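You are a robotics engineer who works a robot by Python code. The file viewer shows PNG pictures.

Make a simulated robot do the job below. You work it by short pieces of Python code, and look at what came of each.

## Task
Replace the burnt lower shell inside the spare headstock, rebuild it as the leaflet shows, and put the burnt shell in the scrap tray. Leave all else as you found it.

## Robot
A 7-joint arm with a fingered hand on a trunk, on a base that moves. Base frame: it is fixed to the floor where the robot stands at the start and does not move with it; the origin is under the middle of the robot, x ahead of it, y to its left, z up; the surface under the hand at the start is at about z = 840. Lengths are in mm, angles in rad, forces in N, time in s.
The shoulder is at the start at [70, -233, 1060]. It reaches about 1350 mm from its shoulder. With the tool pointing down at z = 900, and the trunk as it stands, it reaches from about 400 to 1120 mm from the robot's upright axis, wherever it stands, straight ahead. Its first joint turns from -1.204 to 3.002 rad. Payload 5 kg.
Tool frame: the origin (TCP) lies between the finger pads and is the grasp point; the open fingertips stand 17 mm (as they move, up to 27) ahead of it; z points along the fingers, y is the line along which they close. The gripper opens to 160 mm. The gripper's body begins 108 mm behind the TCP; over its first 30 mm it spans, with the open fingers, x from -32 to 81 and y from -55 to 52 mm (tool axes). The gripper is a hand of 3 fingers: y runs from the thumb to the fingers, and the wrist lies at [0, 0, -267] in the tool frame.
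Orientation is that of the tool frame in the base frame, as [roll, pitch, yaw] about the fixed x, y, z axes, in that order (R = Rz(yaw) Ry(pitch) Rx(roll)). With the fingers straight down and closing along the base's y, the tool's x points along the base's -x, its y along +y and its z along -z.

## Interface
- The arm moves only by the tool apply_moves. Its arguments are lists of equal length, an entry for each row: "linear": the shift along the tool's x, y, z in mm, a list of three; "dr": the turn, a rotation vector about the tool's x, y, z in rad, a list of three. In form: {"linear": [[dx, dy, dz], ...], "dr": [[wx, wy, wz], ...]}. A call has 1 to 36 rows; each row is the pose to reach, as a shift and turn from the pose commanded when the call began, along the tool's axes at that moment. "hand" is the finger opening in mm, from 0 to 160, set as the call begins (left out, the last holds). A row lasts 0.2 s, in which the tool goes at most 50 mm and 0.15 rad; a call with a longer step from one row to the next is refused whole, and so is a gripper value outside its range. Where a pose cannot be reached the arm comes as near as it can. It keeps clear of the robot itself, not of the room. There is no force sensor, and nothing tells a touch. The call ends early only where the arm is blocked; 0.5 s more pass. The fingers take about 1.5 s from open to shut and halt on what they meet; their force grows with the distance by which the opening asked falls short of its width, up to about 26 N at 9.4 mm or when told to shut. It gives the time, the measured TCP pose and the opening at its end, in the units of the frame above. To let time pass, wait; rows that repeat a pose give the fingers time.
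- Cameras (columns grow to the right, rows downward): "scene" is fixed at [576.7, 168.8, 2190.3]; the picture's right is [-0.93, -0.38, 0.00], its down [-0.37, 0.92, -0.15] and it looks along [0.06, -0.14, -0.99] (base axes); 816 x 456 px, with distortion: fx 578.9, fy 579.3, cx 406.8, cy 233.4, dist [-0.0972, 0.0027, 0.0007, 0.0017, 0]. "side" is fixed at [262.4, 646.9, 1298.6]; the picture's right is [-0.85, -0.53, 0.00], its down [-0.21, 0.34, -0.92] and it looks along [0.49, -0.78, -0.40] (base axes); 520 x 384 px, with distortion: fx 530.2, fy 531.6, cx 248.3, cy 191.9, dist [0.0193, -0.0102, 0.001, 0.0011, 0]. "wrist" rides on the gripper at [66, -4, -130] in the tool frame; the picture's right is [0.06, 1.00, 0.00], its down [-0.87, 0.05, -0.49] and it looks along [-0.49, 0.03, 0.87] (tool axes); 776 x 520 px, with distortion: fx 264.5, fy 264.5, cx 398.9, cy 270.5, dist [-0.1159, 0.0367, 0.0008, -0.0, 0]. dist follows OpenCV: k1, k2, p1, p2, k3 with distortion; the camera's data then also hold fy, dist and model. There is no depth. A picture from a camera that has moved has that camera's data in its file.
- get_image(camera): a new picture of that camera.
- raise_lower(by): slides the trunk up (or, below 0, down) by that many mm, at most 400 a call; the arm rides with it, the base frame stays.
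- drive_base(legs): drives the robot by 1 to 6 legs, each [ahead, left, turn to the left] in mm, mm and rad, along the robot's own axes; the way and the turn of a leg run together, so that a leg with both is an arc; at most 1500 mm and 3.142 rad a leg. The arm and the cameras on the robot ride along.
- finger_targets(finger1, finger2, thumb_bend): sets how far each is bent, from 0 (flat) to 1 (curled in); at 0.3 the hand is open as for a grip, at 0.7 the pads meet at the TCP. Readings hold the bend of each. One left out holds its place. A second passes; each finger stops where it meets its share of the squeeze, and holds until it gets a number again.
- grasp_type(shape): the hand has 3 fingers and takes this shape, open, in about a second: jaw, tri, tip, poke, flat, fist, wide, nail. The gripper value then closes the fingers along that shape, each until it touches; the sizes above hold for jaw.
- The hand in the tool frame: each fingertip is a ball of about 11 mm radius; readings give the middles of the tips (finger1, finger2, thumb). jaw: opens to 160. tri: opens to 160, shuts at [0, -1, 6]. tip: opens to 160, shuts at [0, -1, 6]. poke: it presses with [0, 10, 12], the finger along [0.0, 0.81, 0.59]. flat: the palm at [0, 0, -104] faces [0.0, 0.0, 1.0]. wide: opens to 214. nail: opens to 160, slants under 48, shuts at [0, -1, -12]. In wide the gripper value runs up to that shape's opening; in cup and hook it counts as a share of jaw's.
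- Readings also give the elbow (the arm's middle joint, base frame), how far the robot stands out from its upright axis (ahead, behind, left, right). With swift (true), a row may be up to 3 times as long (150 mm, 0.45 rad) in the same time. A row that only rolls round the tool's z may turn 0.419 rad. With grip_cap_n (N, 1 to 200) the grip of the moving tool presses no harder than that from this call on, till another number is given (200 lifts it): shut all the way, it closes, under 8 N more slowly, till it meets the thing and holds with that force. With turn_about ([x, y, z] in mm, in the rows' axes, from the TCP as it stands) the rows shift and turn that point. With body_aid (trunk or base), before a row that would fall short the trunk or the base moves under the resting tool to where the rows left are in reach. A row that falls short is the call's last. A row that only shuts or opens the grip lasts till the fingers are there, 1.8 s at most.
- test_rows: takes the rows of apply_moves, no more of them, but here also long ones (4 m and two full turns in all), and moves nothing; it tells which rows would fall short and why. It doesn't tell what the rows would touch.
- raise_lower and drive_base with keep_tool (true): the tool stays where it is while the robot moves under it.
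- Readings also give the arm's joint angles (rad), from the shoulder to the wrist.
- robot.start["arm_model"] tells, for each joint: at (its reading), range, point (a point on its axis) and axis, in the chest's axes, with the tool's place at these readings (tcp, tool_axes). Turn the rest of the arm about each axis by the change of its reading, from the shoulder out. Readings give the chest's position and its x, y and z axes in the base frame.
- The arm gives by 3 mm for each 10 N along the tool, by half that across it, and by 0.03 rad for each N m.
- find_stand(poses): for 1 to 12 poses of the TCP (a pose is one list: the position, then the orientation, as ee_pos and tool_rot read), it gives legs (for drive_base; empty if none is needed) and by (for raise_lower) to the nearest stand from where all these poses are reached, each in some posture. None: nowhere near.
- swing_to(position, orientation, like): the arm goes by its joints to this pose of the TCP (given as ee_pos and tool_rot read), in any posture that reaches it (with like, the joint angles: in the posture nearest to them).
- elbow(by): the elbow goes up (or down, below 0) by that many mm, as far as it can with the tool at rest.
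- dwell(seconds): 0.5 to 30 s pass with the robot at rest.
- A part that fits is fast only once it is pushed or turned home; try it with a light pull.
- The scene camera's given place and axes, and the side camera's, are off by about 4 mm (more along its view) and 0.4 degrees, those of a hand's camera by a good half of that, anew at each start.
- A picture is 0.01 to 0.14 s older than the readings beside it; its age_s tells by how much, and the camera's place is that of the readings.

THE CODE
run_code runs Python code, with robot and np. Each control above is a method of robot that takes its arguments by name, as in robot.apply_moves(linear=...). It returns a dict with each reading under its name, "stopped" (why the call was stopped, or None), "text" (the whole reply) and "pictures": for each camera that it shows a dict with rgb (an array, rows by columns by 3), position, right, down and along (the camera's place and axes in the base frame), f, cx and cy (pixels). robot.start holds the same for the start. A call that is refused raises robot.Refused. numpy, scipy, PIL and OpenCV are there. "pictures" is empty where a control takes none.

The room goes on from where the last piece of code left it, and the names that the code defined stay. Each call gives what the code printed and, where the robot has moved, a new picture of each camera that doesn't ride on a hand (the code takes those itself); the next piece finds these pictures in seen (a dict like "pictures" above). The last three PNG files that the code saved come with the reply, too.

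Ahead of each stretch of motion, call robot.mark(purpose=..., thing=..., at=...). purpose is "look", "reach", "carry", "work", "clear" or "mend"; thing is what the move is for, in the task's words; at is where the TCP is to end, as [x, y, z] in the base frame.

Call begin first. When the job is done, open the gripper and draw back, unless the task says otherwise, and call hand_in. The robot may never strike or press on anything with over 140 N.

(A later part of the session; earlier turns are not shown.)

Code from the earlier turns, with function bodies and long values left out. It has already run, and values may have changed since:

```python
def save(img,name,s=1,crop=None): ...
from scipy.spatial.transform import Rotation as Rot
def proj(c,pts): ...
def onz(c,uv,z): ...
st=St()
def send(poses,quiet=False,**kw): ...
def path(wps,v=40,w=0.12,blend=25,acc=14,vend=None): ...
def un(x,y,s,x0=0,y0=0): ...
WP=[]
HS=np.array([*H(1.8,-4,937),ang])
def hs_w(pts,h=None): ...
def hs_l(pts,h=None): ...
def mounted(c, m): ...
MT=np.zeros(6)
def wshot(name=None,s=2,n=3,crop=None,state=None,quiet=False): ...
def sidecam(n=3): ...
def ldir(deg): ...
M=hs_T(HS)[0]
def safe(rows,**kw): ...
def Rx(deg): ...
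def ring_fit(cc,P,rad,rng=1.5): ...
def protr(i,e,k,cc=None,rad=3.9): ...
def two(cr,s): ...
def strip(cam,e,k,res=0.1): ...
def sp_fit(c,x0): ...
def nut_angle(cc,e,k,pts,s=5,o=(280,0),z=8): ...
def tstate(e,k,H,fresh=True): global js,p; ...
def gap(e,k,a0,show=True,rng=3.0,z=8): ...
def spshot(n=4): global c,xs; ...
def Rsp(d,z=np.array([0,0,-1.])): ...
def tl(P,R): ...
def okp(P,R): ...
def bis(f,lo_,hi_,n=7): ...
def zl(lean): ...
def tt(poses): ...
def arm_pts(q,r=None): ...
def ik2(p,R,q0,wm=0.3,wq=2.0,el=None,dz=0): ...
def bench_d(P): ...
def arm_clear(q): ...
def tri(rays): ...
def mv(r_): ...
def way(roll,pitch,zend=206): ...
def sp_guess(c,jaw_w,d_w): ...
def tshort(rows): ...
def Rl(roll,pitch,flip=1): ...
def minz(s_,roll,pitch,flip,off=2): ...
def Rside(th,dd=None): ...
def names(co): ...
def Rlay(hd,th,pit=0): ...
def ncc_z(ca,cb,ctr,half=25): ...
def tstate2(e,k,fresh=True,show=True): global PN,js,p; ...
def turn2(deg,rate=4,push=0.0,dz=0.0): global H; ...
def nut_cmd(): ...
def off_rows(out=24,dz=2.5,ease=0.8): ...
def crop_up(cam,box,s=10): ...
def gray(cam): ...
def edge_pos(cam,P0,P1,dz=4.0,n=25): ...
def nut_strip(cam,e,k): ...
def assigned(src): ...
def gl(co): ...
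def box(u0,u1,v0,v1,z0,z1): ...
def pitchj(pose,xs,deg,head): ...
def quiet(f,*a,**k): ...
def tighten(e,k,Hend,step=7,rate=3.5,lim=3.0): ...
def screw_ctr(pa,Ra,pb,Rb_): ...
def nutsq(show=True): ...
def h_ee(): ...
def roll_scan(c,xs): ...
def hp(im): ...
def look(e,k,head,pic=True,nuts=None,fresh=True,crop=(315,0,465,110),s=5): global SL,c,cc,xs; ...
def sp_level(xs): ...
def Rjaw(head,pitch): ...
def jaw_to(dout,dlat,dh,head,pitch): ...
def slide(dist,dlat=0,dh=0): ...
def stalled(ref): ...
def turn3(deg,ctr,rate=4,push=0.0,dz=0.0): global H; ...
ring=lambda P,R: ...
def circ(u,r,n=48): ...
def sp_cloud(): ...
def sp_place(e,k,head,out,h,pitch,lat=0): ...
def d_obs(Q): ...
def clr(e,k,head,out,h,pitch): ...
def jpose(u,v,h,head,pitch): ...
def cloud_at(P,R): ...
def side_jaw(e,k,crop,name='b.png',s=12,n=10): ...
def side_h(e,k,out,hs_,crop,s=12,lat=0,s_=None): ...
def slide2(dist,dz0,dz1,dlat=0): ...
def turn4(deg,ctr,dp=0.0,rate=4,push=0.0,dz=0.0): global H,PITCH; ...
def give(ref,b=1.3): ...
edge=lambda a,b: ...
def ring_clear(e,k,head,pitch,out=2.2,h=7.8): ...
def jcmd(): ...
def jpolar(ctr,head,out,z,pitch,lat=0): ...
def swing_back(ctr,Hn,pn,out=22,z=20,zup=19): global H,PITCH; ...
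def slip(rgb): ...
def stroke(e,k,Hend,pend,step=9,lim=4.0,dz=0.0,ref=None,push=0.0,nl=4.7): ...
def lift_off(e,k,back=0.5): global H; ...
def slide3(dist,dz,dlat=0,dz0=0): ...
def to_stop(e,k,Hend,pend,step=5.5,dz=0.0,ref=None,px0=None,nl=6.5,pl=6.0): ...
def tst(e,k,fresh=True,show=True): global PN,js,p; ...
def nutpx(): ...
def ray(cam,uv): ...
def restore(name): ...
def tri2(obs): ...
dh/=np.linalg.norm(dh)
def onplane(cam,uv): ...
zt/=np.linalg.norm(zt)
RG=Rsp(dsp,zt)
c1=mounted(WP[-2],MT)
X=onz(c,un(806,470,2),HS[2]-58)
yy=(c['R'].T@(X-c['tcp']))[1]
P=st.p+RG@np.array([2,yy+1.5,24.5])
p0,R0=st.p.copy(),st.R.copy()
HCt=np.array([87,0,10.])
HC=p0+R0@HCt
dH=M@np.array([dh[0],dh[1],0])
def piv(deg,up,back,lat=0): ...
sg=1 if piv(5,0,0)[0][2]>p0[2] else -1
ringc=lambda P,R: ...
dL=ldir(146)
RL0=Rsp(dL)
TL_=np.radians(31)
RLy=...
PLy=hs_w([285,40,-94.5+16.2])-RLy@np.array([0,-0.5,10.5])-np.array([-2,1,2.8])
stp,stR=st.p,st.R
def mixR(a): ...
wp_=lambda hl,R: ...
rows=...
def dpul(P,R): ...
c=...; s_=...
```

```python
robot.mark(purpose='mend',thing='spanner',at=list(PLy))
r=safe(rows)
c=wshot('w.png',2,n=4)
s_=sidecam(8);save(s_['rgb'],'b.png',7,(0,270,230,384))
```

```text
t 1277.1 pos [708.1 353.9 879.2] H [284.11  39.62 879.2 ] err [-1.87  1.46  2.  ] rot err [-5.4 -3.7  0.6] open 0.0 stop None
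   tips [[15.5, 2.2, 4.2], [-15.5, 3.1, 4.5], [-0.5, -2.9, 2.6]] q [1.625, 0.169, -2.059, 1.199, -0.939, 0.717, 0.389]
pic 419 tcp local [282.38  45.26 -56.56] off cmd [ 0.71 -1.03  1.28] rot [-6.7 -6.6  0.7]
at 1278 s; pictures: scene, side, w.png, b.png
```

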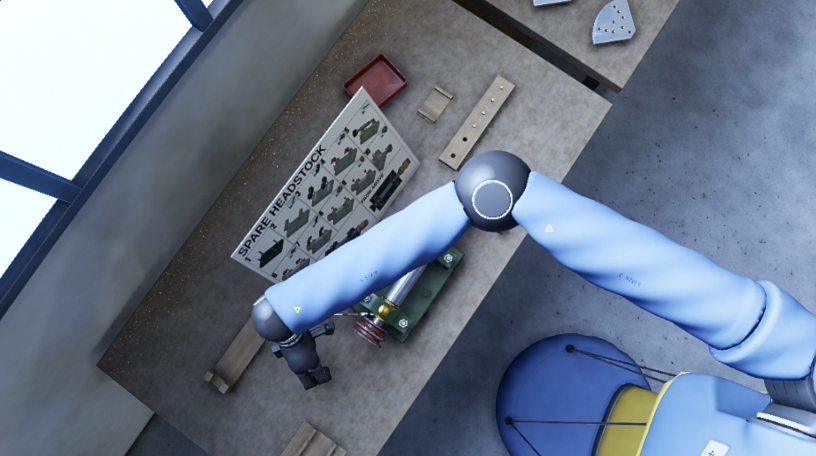

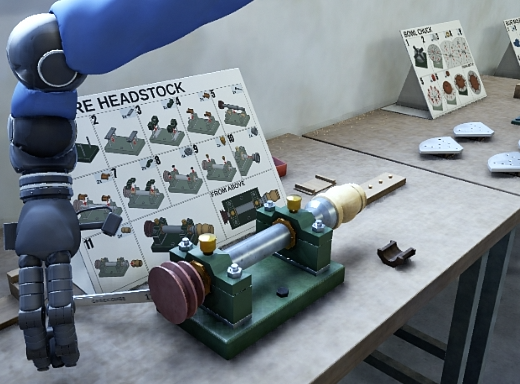

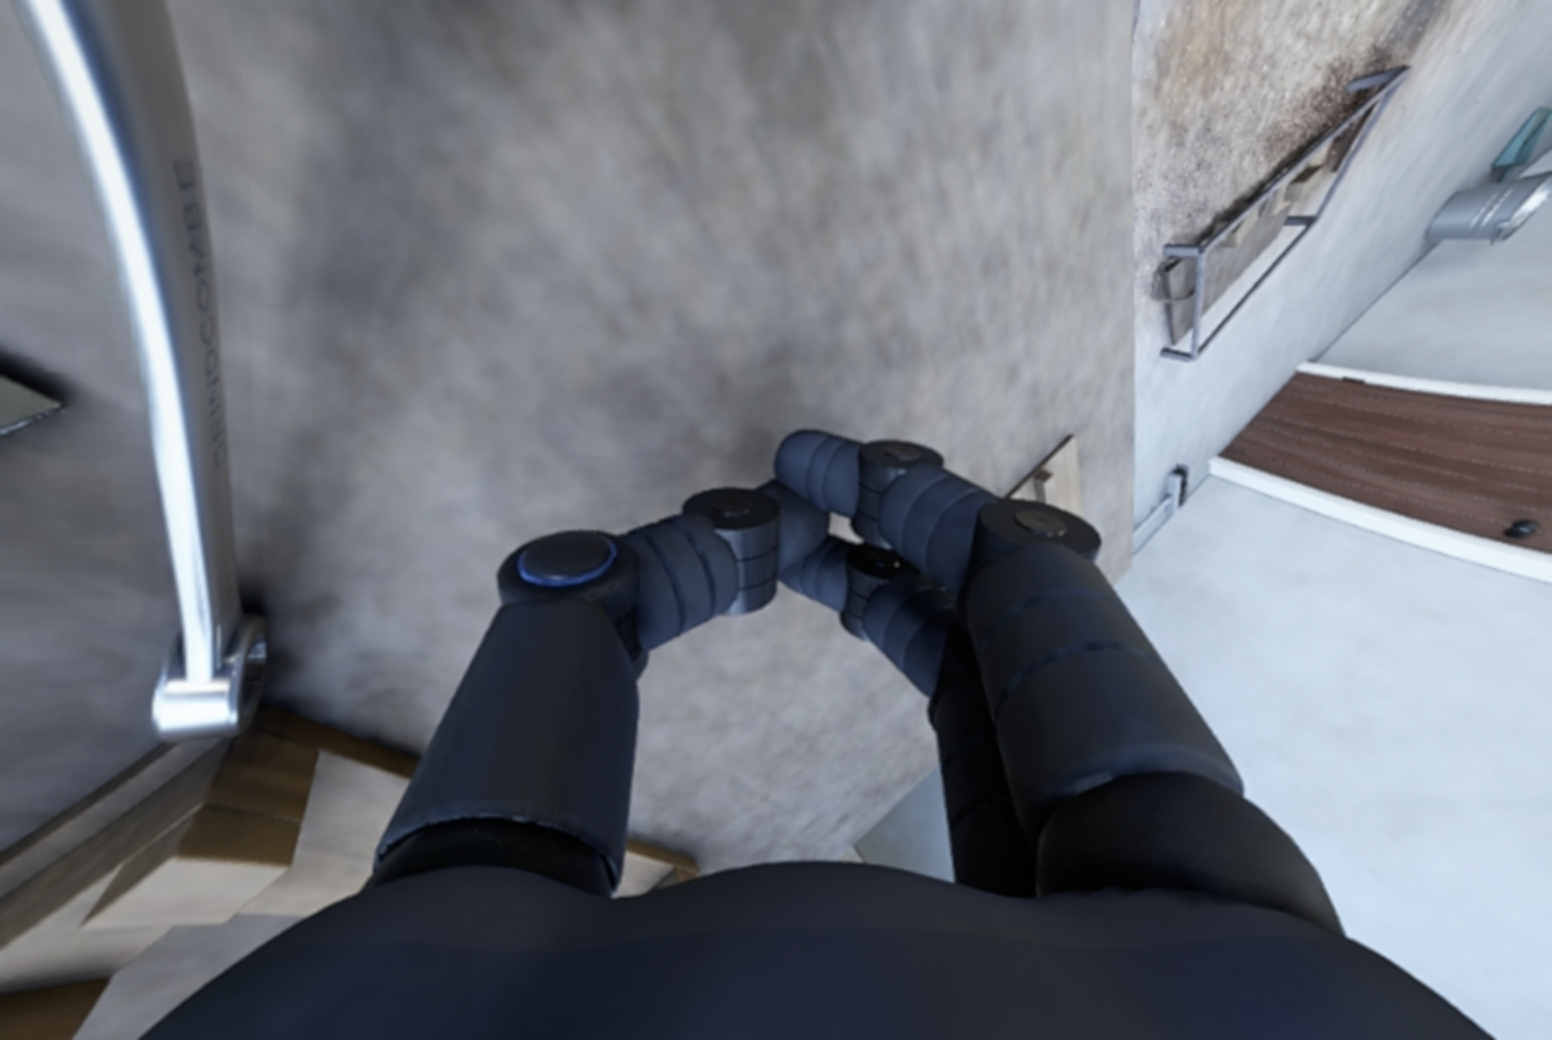

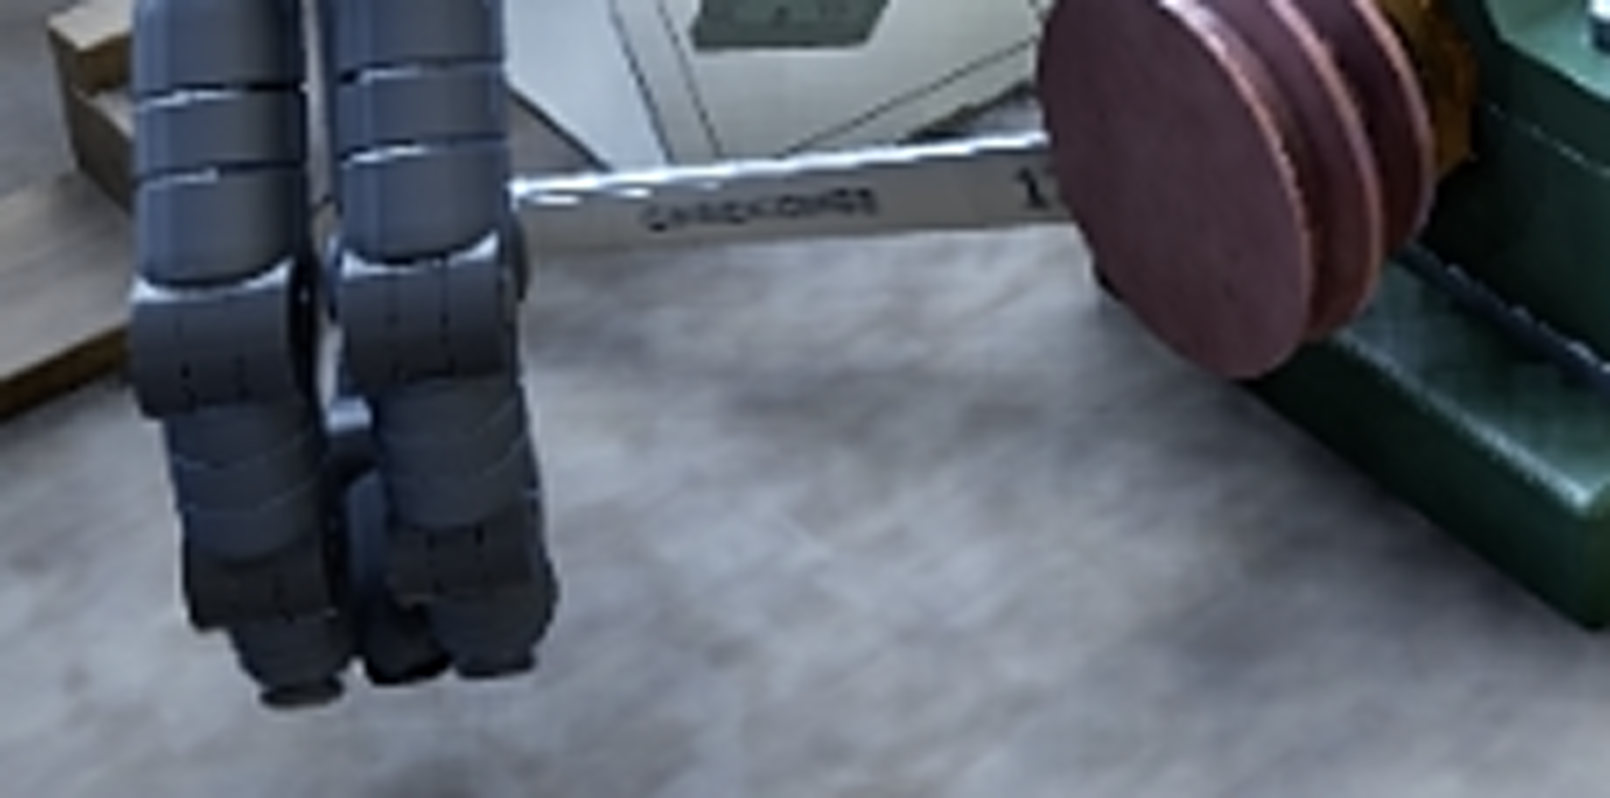

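```python
P1=p0.copy()   # the first pinch
rows=path([(st.p+[0,0,50]+(P1-st.p)*[.25,.25,0],Rot.from_rotvec(0.45*Rot.from_matrix(RG@st.R.T).as_rotvec()).as_matrix()@st.R,22),(P1-zt*62,RG,22),(P1-zt*20,RG,14)],v=22,acc=7,blend=18,w=0.11)
print([np.round(hs_l(x[0])).astype(int).tolist() for x in rows])
robot.mark(purpose='mend',thing='spanner',at=list(P1+zt*7))
r=safe(rows,hand=30)
c=wshot('w.png',2,n=4)
s_=sidecam(12);save(s_['rgb'],'b.png',7,(0,220,230,350))
```

```text
[[279, 48, -53], [273, 50, -43], [265, 54, -28], [254, 60, -13], [239, 69, -6], [222, 79, -4], [205, 90, -2], [188, 101, 0], [178, 106, -4], [173, 107, -12], [172, 105, -25], [171, 104, -35], [170, 103, -40]]
t 1281.2 pos [739.8 232.2 897. ] H [172.27  97.13 897.  ] err [-1.88  0.87  2.13] rot err [ 1.8 -3.1 -3.1] open 30.6 stop None
   tips [[16.0, 24.4, 6.1], [-14.7, 26.1, 6.1], [-0.5, -26.8, 5.3]] q [1.761, 0.117, -2.194, 1.272, -1.178, 0.461, 0.723]
pic 420 tcp local [169.88 103.   -38.53] off cmd [-0.32 -0.27  1.65] rot [ 1.1 -2.2 -3.2]
at 1281 s; pictures: scene, side, w.png, b.png
```

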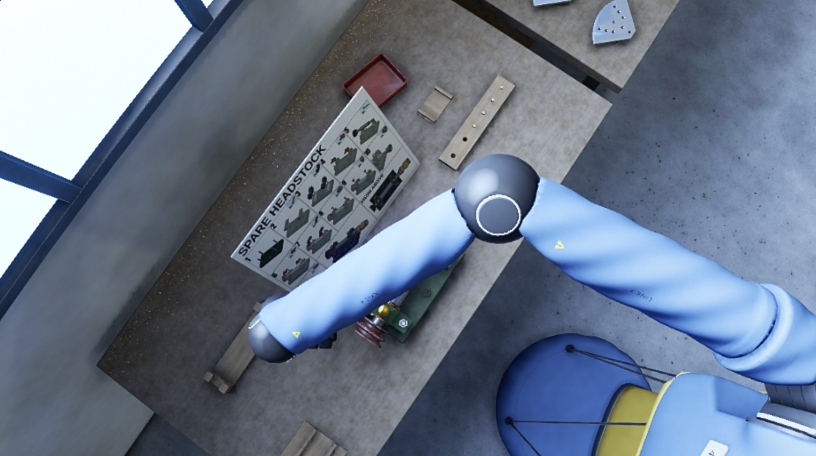

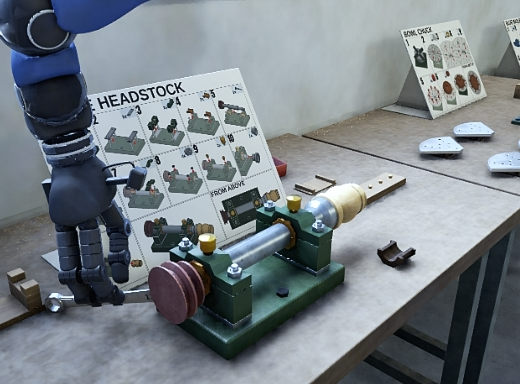

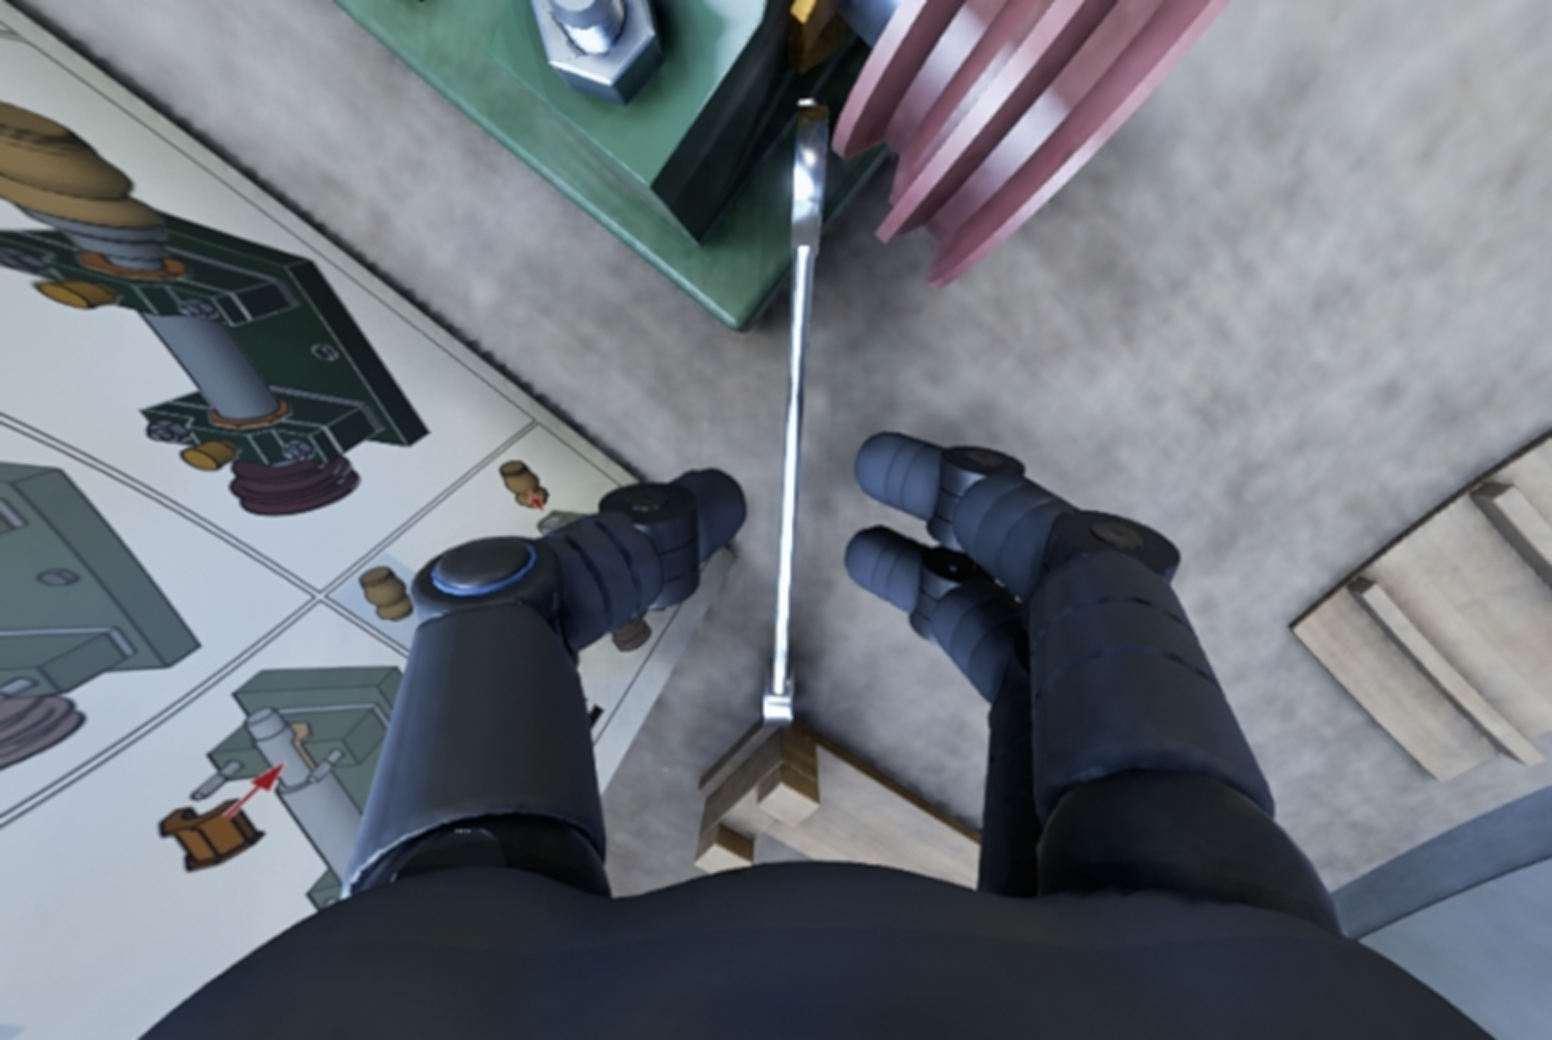

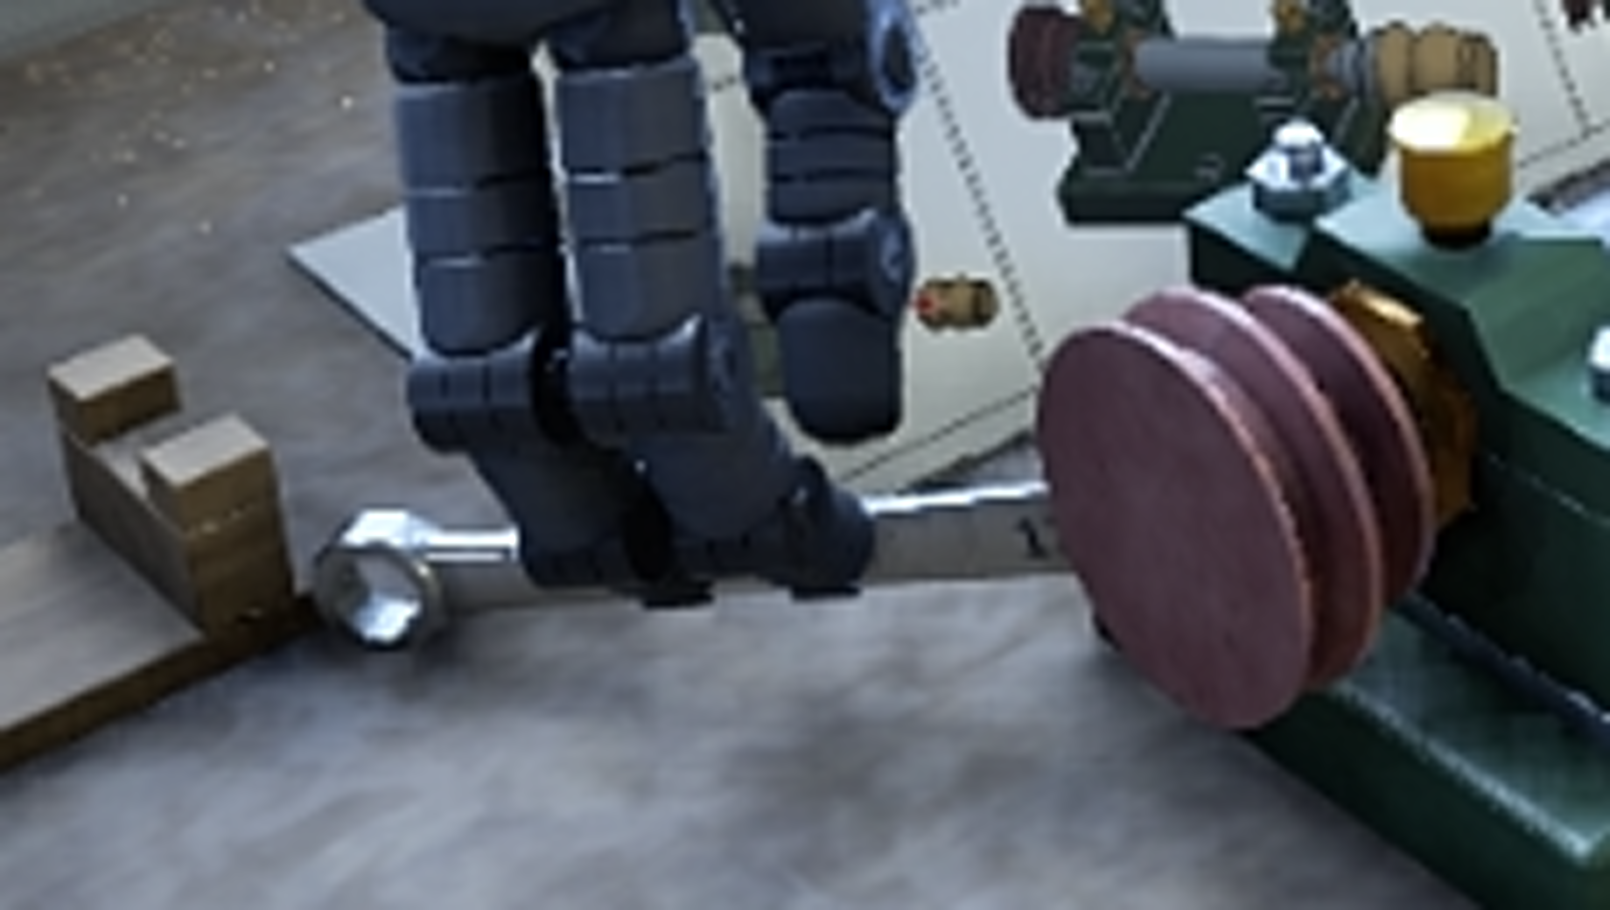

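```python
c1=mounted(WP[-2],MT)
def tool_(X): return np.round(c['R'].T@(X-c['tcp']),1)
ys=[tool_(onz(c,un(*px,2),HS[2]+z_)) for px,z_ in(((803,260),-48),((790,480),-61),((780,680),-73))];print(ys)
n_=c['R'][:,1]
for nm,px,yo in(('top',(50,30),-1.3),('top',(125,220),-1.3),('top',(175,430),-1.3),('top',(203,660),-1.3),('ringtop',(198,710),-1.3),('bot',(172,40),1),('bot',(215,280),1),('bot',(232,540),1)):
    o,d=ray(c1,un(*px,2));t_=((c['tcp']+n_*yo-o)@n_)/(d@n_);print(nm,tool_(o+d*t_))
save(np.concatenate([WP[i]['rgb'][0:130,330:520] for i in(417,418,420)],1),'a.png',3)
```

```text
[array([66.7, -2.7, 21.2]), array([ 3. , -2.6, 23.3]), array([-80.9,  -2. ,  20.9])]
top [21.2 -1.3 22.9]
top [ 3.  -1.3 25.3]
top [-30.8  -1.3  28.6]
top [-88.8  -1.3  28.2]
ringtop [-99.6  -1.3  23.1]
bot [24.7  1.  41.7]
bot [-7.4  1.  42.9]
bot [-64.7   1.   41.9]
at 1281 s; pictures: a.png
```

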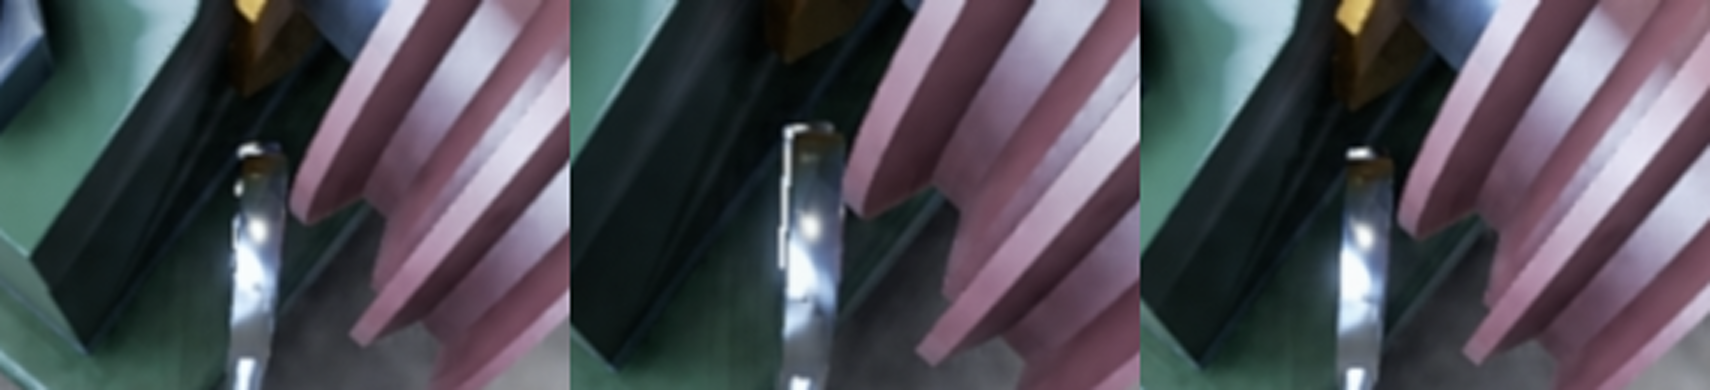

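```python
P=st.p+RG@np.array([0,-1.6,28.5])
r=safe(path([(P-zt*14,RG,10),(P,RG,6)],v=10,acc=5,blend=3),hand=22,quiet=True)
r=send([(st.p,st.R)]*3,hand=0,grip_cap_n=15)
c=wshot('w.png',2,n=4)
s_=sidecam(8);save(s_['rgb'],'b.png',7,(0,220,230,350))
```

```text
t 1283.9 pos [736.4 229.1 868.1] H [168.5   94.48 868.1 ] err [-1.39  1.21  1.3 ] rot err [ 1.1 -1.2 -1.1] open 0.0 stop None
   tips [[14.3, 10.9, 6.7], [-15.2, 10.6, 5.9], [0.0, -11.0, 4.9]] q [1.728, 0.12, -2.197, 1.269, -1.161, 0.433, 0.724]
pic 421 tcp local [168.36  99.96 -65.19] off cmd [ 2.36 -0.25  3.05] rot [ 1.9 -5.3 -1.5]
at 1284 s; pictures: scene, side, w.png, b.png
```

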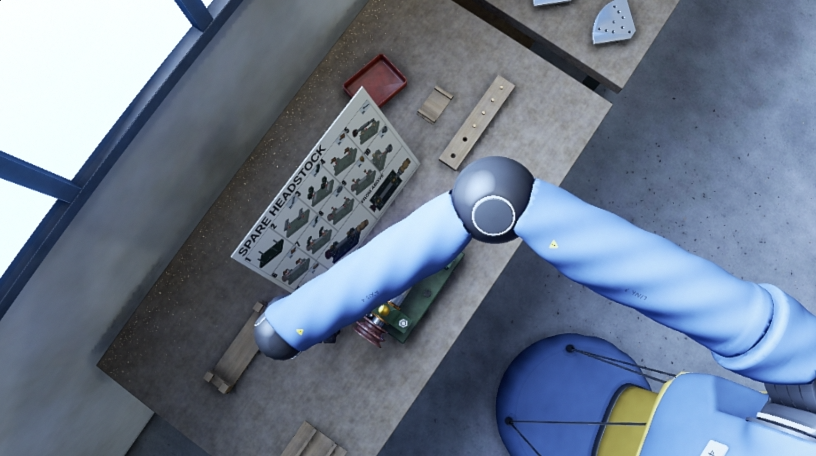

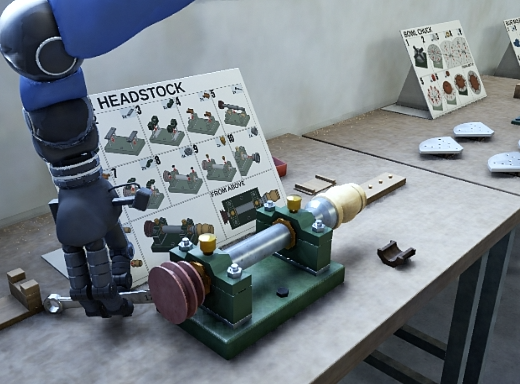

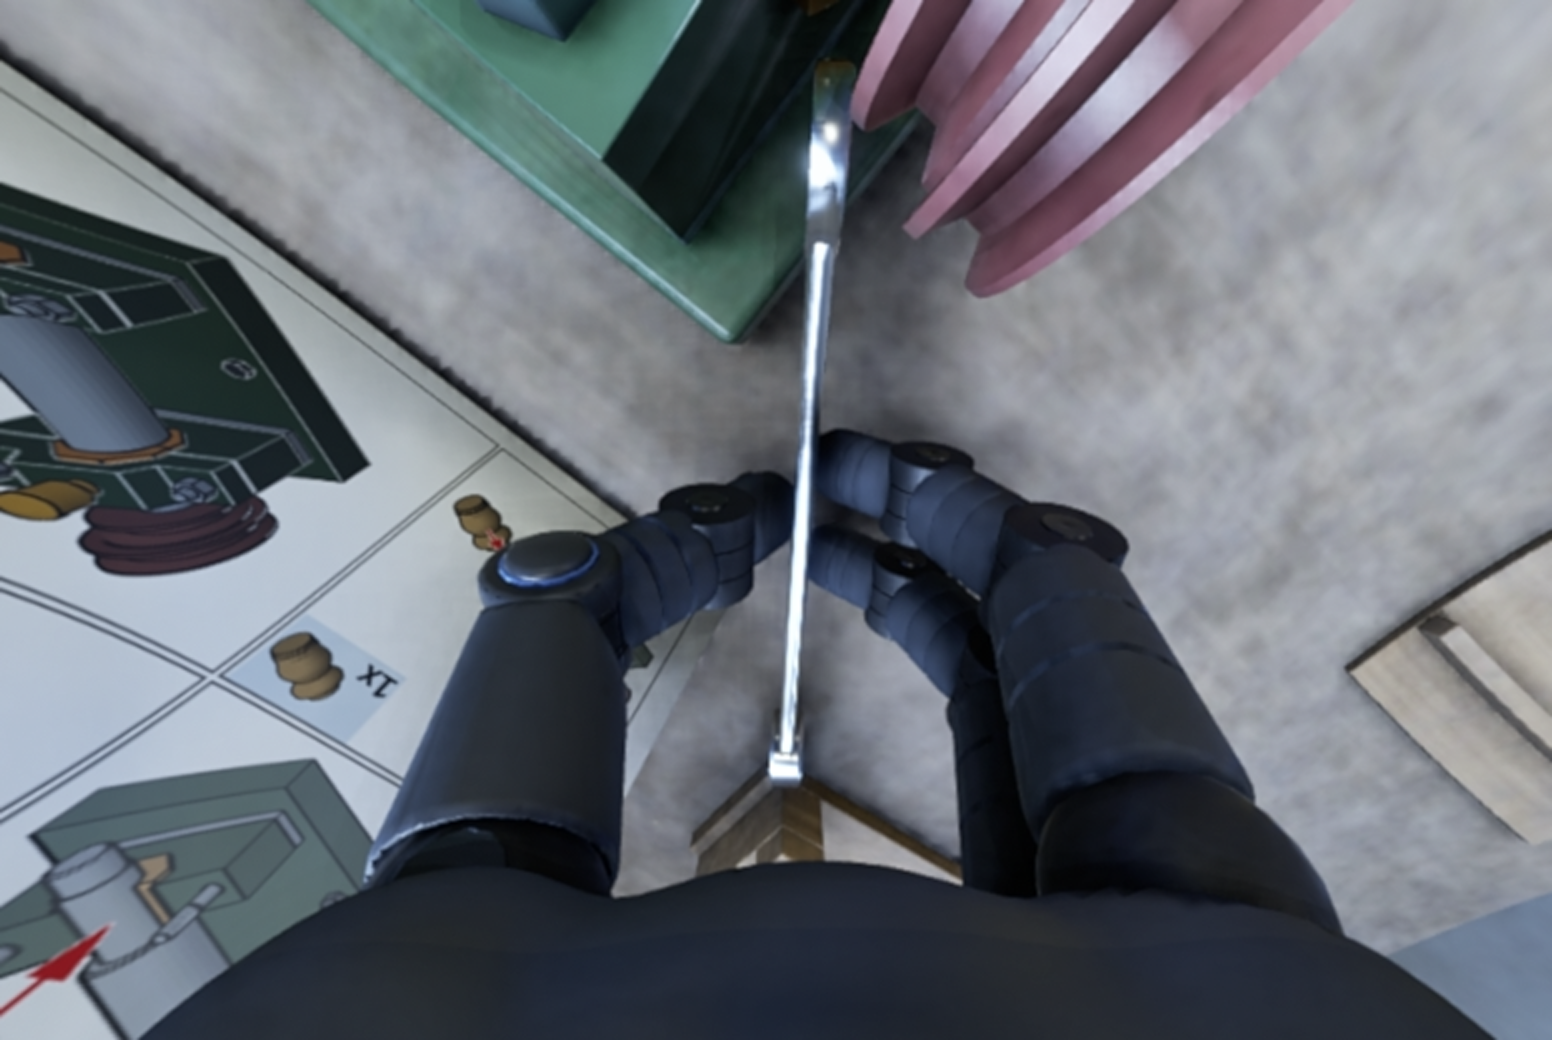

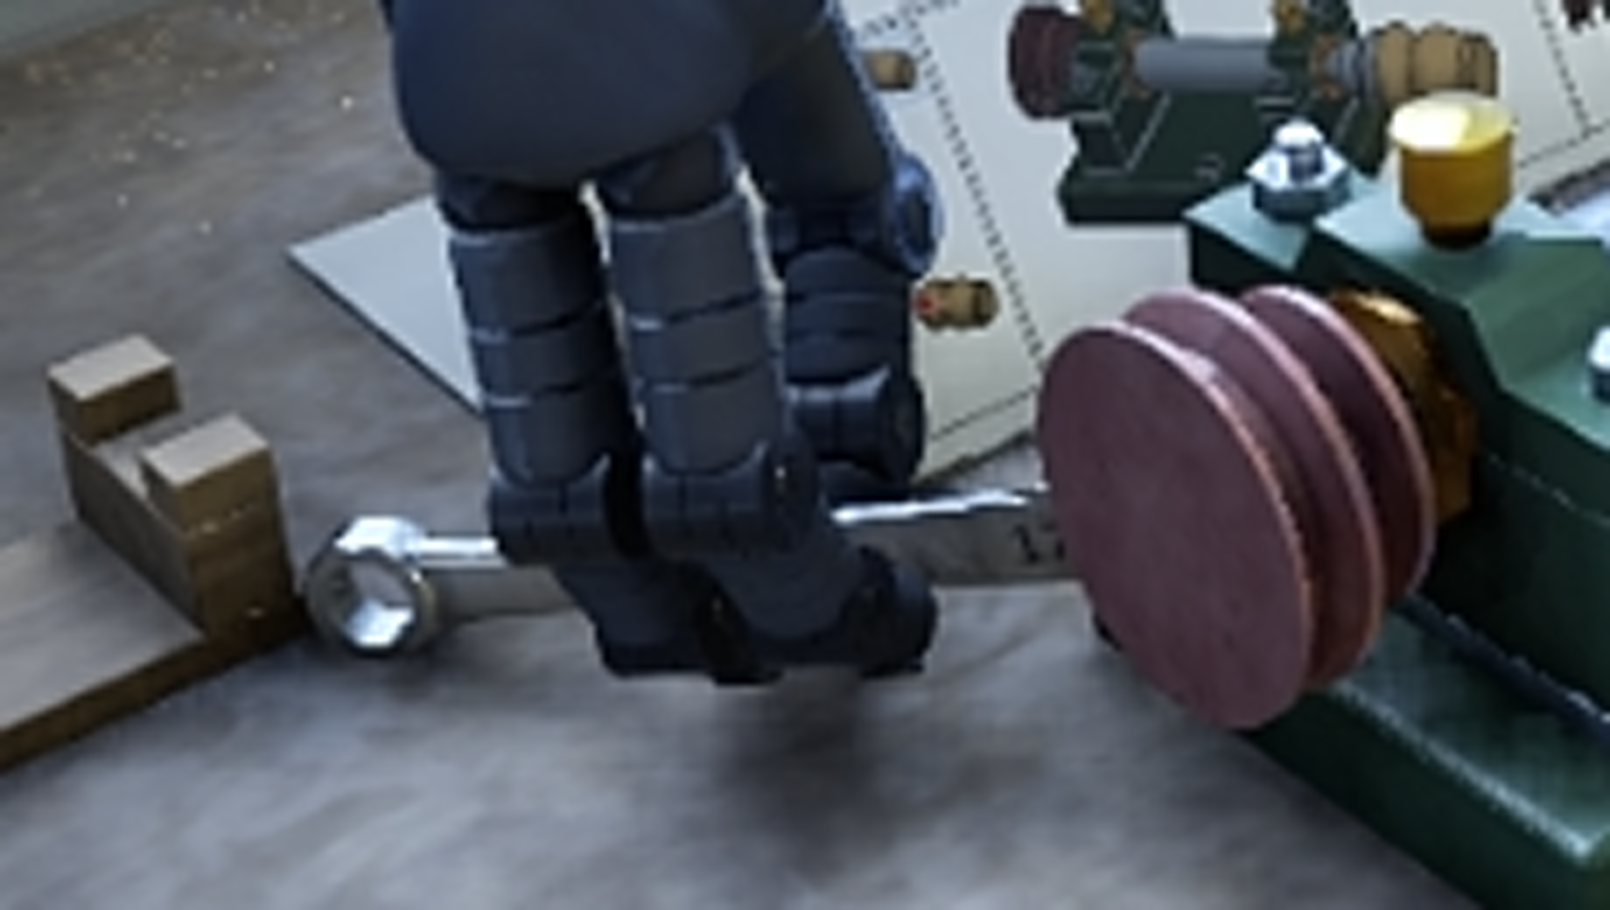

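```python
p0,R0=st.p.copy(),st.R.copy();HCt=np.array([87,0,5.]);HC=p0+R0@HCt
def piv(deg,up,back,lat=0,yaw=0):
    R=Rot.from_euler('z',np.radians(yaw)).as_matrix()@Rot.from_rotvec(R0[:,1]*np.radians(deg*sg)).as_matrix()@R0
    return HC+[0,0,up]-dH*back+R0[:,1]*lat-R@HCt,R
ringc=lambda P,R:hs_l(P+R@np.array([-97,0,7]))
rows=[piv(*x) for x in((0.6,0.4,0,-0.4,-0.4),(2.5,0.8,0.3,-0.8,-1.6),(6,1,1,-1,-3),(10,1,2,-1,-3.5),(13,1.2,4,-1,-3.5),(14,1.5,6,-1,-3))]
print([np.round(ringc(*x)).astype(int).tolist() for x in rows])
robot.mark(purpose='mend',thing='spanner',at=list(rows[-1][0]))
r=safe(rows)
c=wshot('w.png',2,n=4)
s_=sidecam(8);save(s_['rgb'],'b.png',7,(0,220,230,350))
```

```text
[[220, 178, -90], [218, 181, -83], [215, 185, -72], [214, 188, -59], [215, 189, -49], [218, 190, -46]]
t 1285.5 pos [743.6 227.2 890.3] H [168.22 101.93 890.3 ] err [-1.69  2.07  0.76] rot err [-3.3 -1.4 -1.9] open 0.0 stop None
   tips [[14.3, 10.9, 6.7], [-14.9, 11.1, 6.1], [1.0, -9.6, 5.0]] q [1.766, 0.257, -2.138, 1.499, -1.025, 0.162, 0.892]
pic 422 tcp local [166.83 107.94 -44.21] off cmd [ 1.91 -0.19  1.3 ] rot [-4.6 -2.2 -3.8]
at 1286 s; pictures: scene, side, w.png, b.png
```

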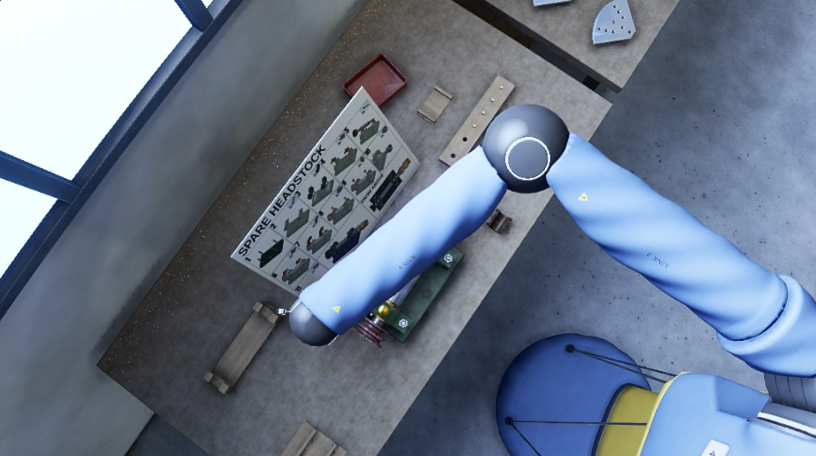

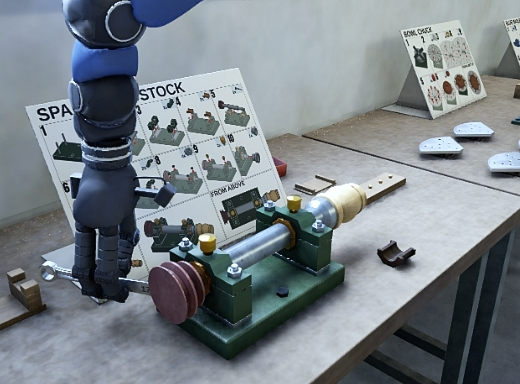

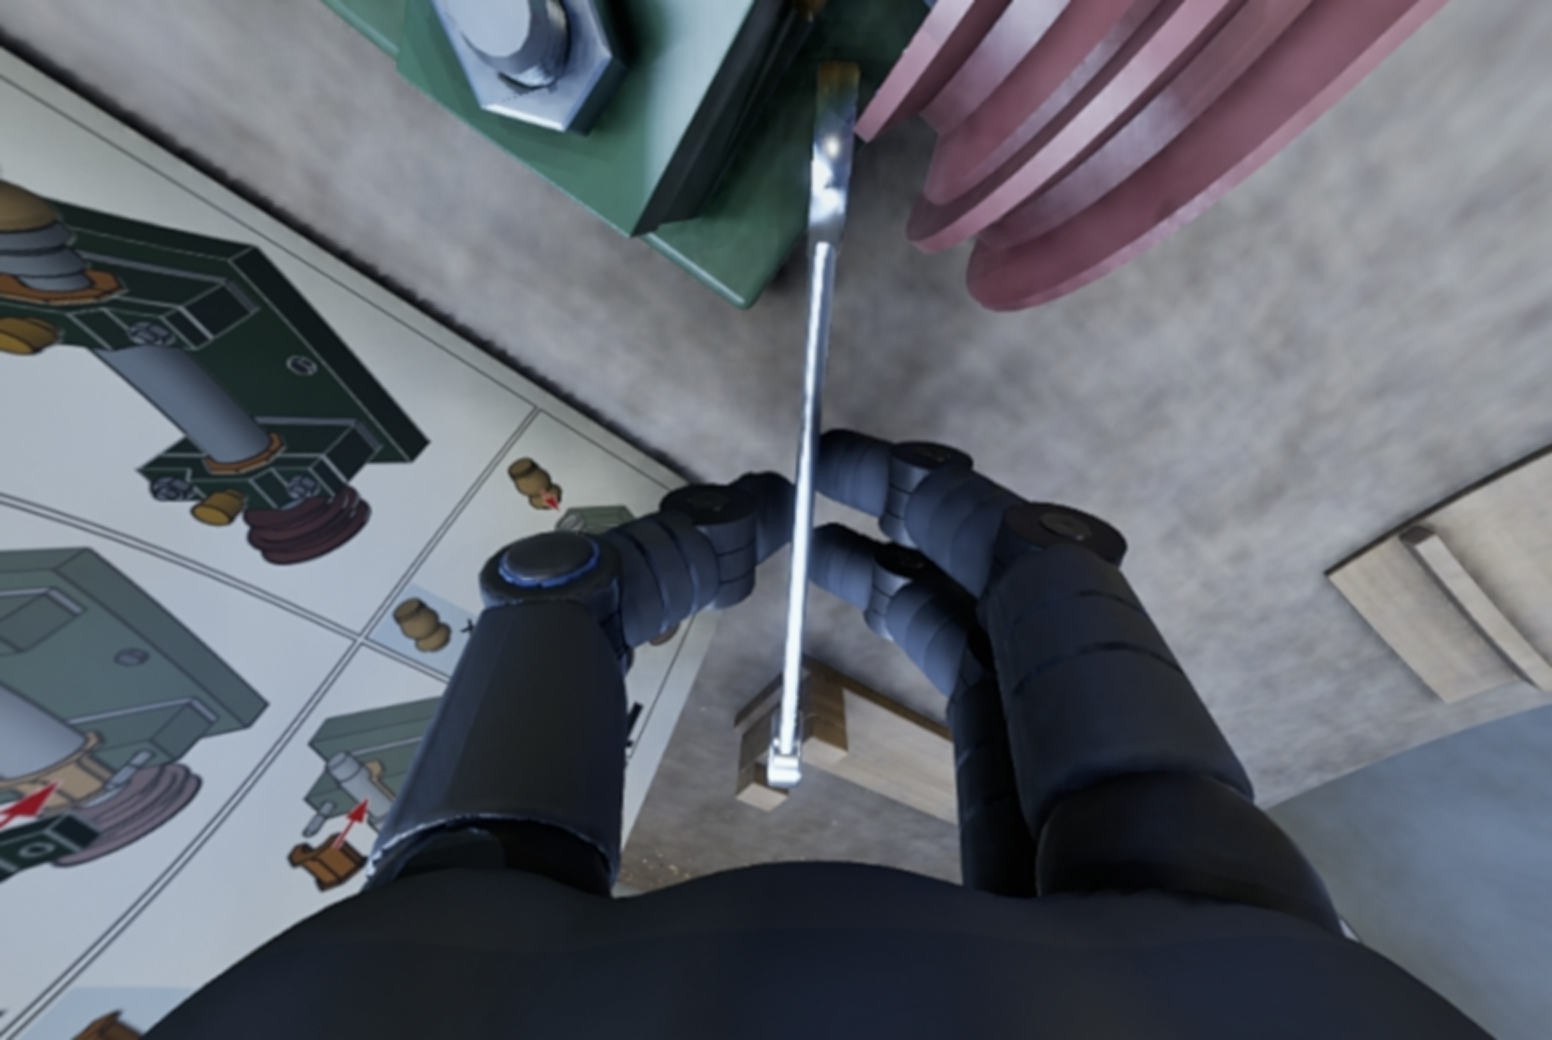

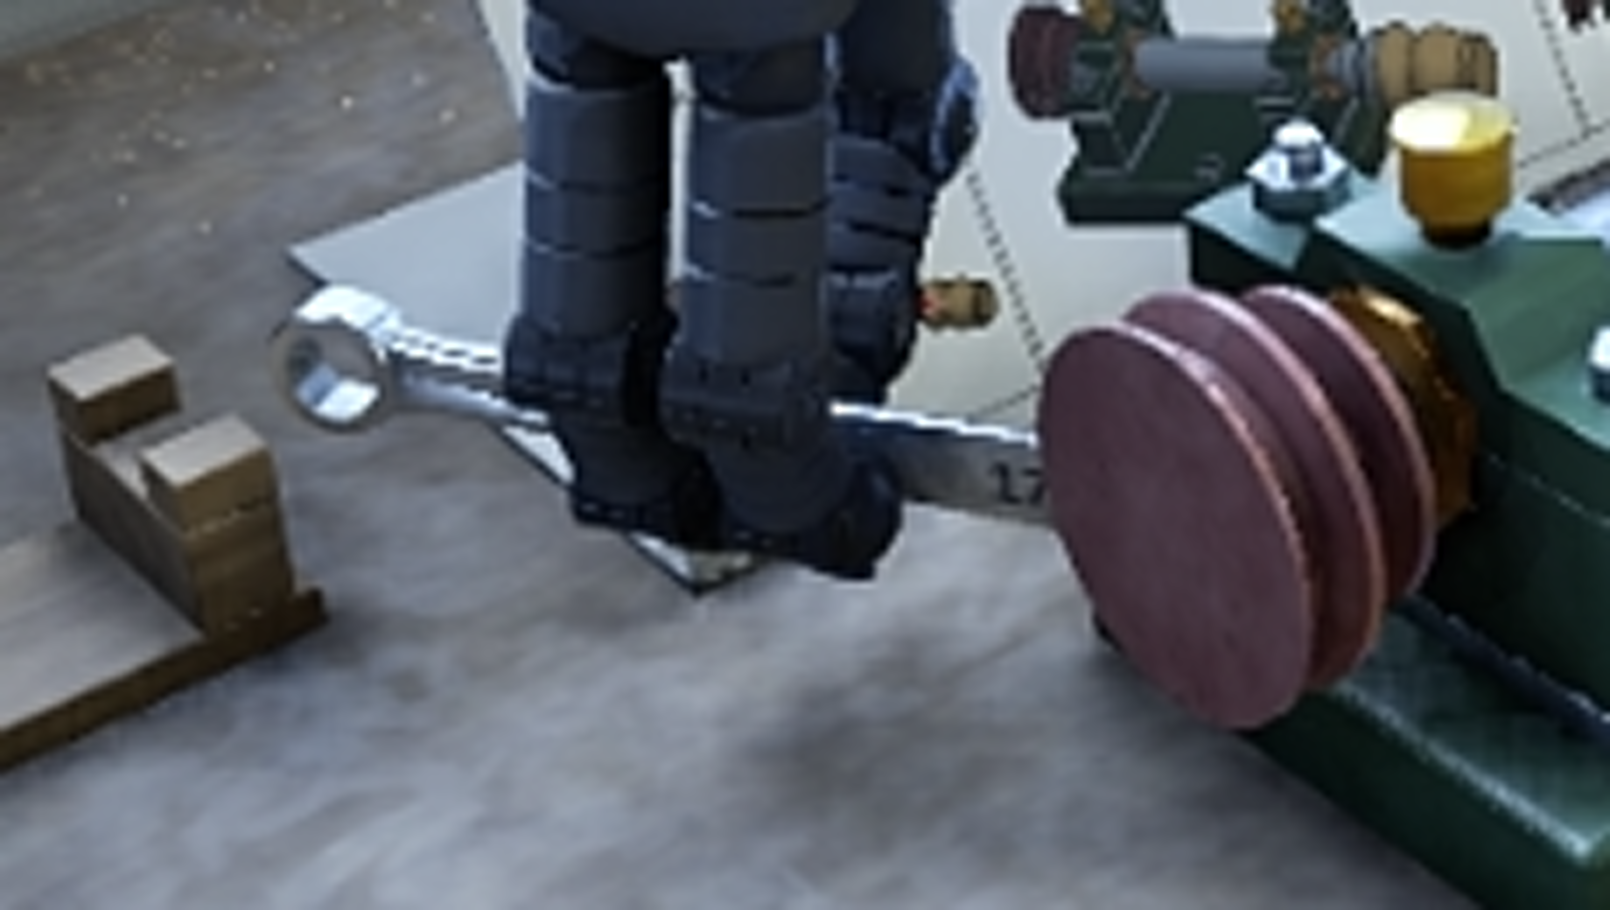

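```python
rows=[piv(*x) for x in((15,3,10,-1.3,-3),(16,8,19,-1.3,-2.5),(16,16,30,-0.5,-1.5),(15,26,43,1.5,0))]
TL_=np.radians(27);RLy=Rot.from_rotvec(dL*TL_).as_matrix()@RL0
if (RLy@np.array([0,-1.,0]))[2]>0: RLy=Rot.from_rotvec(-dL*TL_).as_matrix()@RL0
PLy=hs_w([287,38,-81.5])-RLy@np.array([0,0,6.5])
stp,stR=st.p,st.R;st.p,st.R=rows[-1]
rows+=path([(*wp_([170,78,-12],mixR(0.15)),18),(*wp_([207,45,-18],mixR(0.6)),20),(PLy+[0,0,36],RLy,18),(PLy+[0,0,10],RLy,10)],v=20,acc=7,blend=14,w=0.09)
st.p,st.R=stp,stR
print([(np.round(hs_l(P+R@HCt)).astype(int).tolist(),dpul(P,R),np.round(ringc(P,R)).astype(int).tolist()) for P,R in rows])
robot.mark(purpose='mend',thing='spanner',at=list(PLy))
r=safe(rows)
c=wshot('w.png',2,n=4)
s_=sidecam(8);save(s_['rgb'],'b.png',7,(0,270,230,384))
```

```text
[([120, 39, -55], 7.0, [220, 193, -41]), ([125, 46, -50], 9.0, [226, 199, -33]), ([132, 55, -42], 10.0, [236, 206, -25]), ([142, 64, -32], 13.0, [249, 213, -18]), ([146, 66, -29], 15.0, [255, 214, -16]), ([155, 71, -22], 19.0, [267, 217, -11]), ([167, 75, -15], 23.0, [283, 218, -5]), ([179, 69, -13], 18.0, [300, 208, -6]), ([191, 59, -15], 20.0, [318, 192, -11]), ([202, 49, -17], 30.0, [335, 176, -15]), ([208, 38, -21], 36.0, [347, 158, -21]), ([210, 24, -28], 37.0, [353, 140, -28]), ([211, 11, -34], 39.0, [359, 121, -35]), ([213, -2, -40], 40.0, [364, 104, -42]), ([214, -8, -47], 41.0, [367, 95, -49]), ([214, -10, -55], 41.0, [367, 92, -57]), ([214, -10, -65], 41.0, [368, 92, -67]), ([214, -10, -70], 41.0, [368, 92, -72])]
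t 1289.7 pos [703.9 357.6 870.9] H [286.8   34.71 870.9 ] err [-1.14  0.31  1.56] rot err [-5.5 -3.9 -1.4] open 0.0 stop None
   tips [[14.3, 10.9, 6.7], [-14.9, 11.1, 6.1], [0.0, -11.1, 5.1]] q [1.648, 0.161, -2.082, 1.25, -0.916, 0.648, 0.445]
pic 423 tcp local [285.47  39.09 -64.12] off cmd [ 0.12 -1.36  1.59] rot [-6.4 -3.9 -2.9]
at 1290 s; pictures: scene, side, w.png, b.png
```

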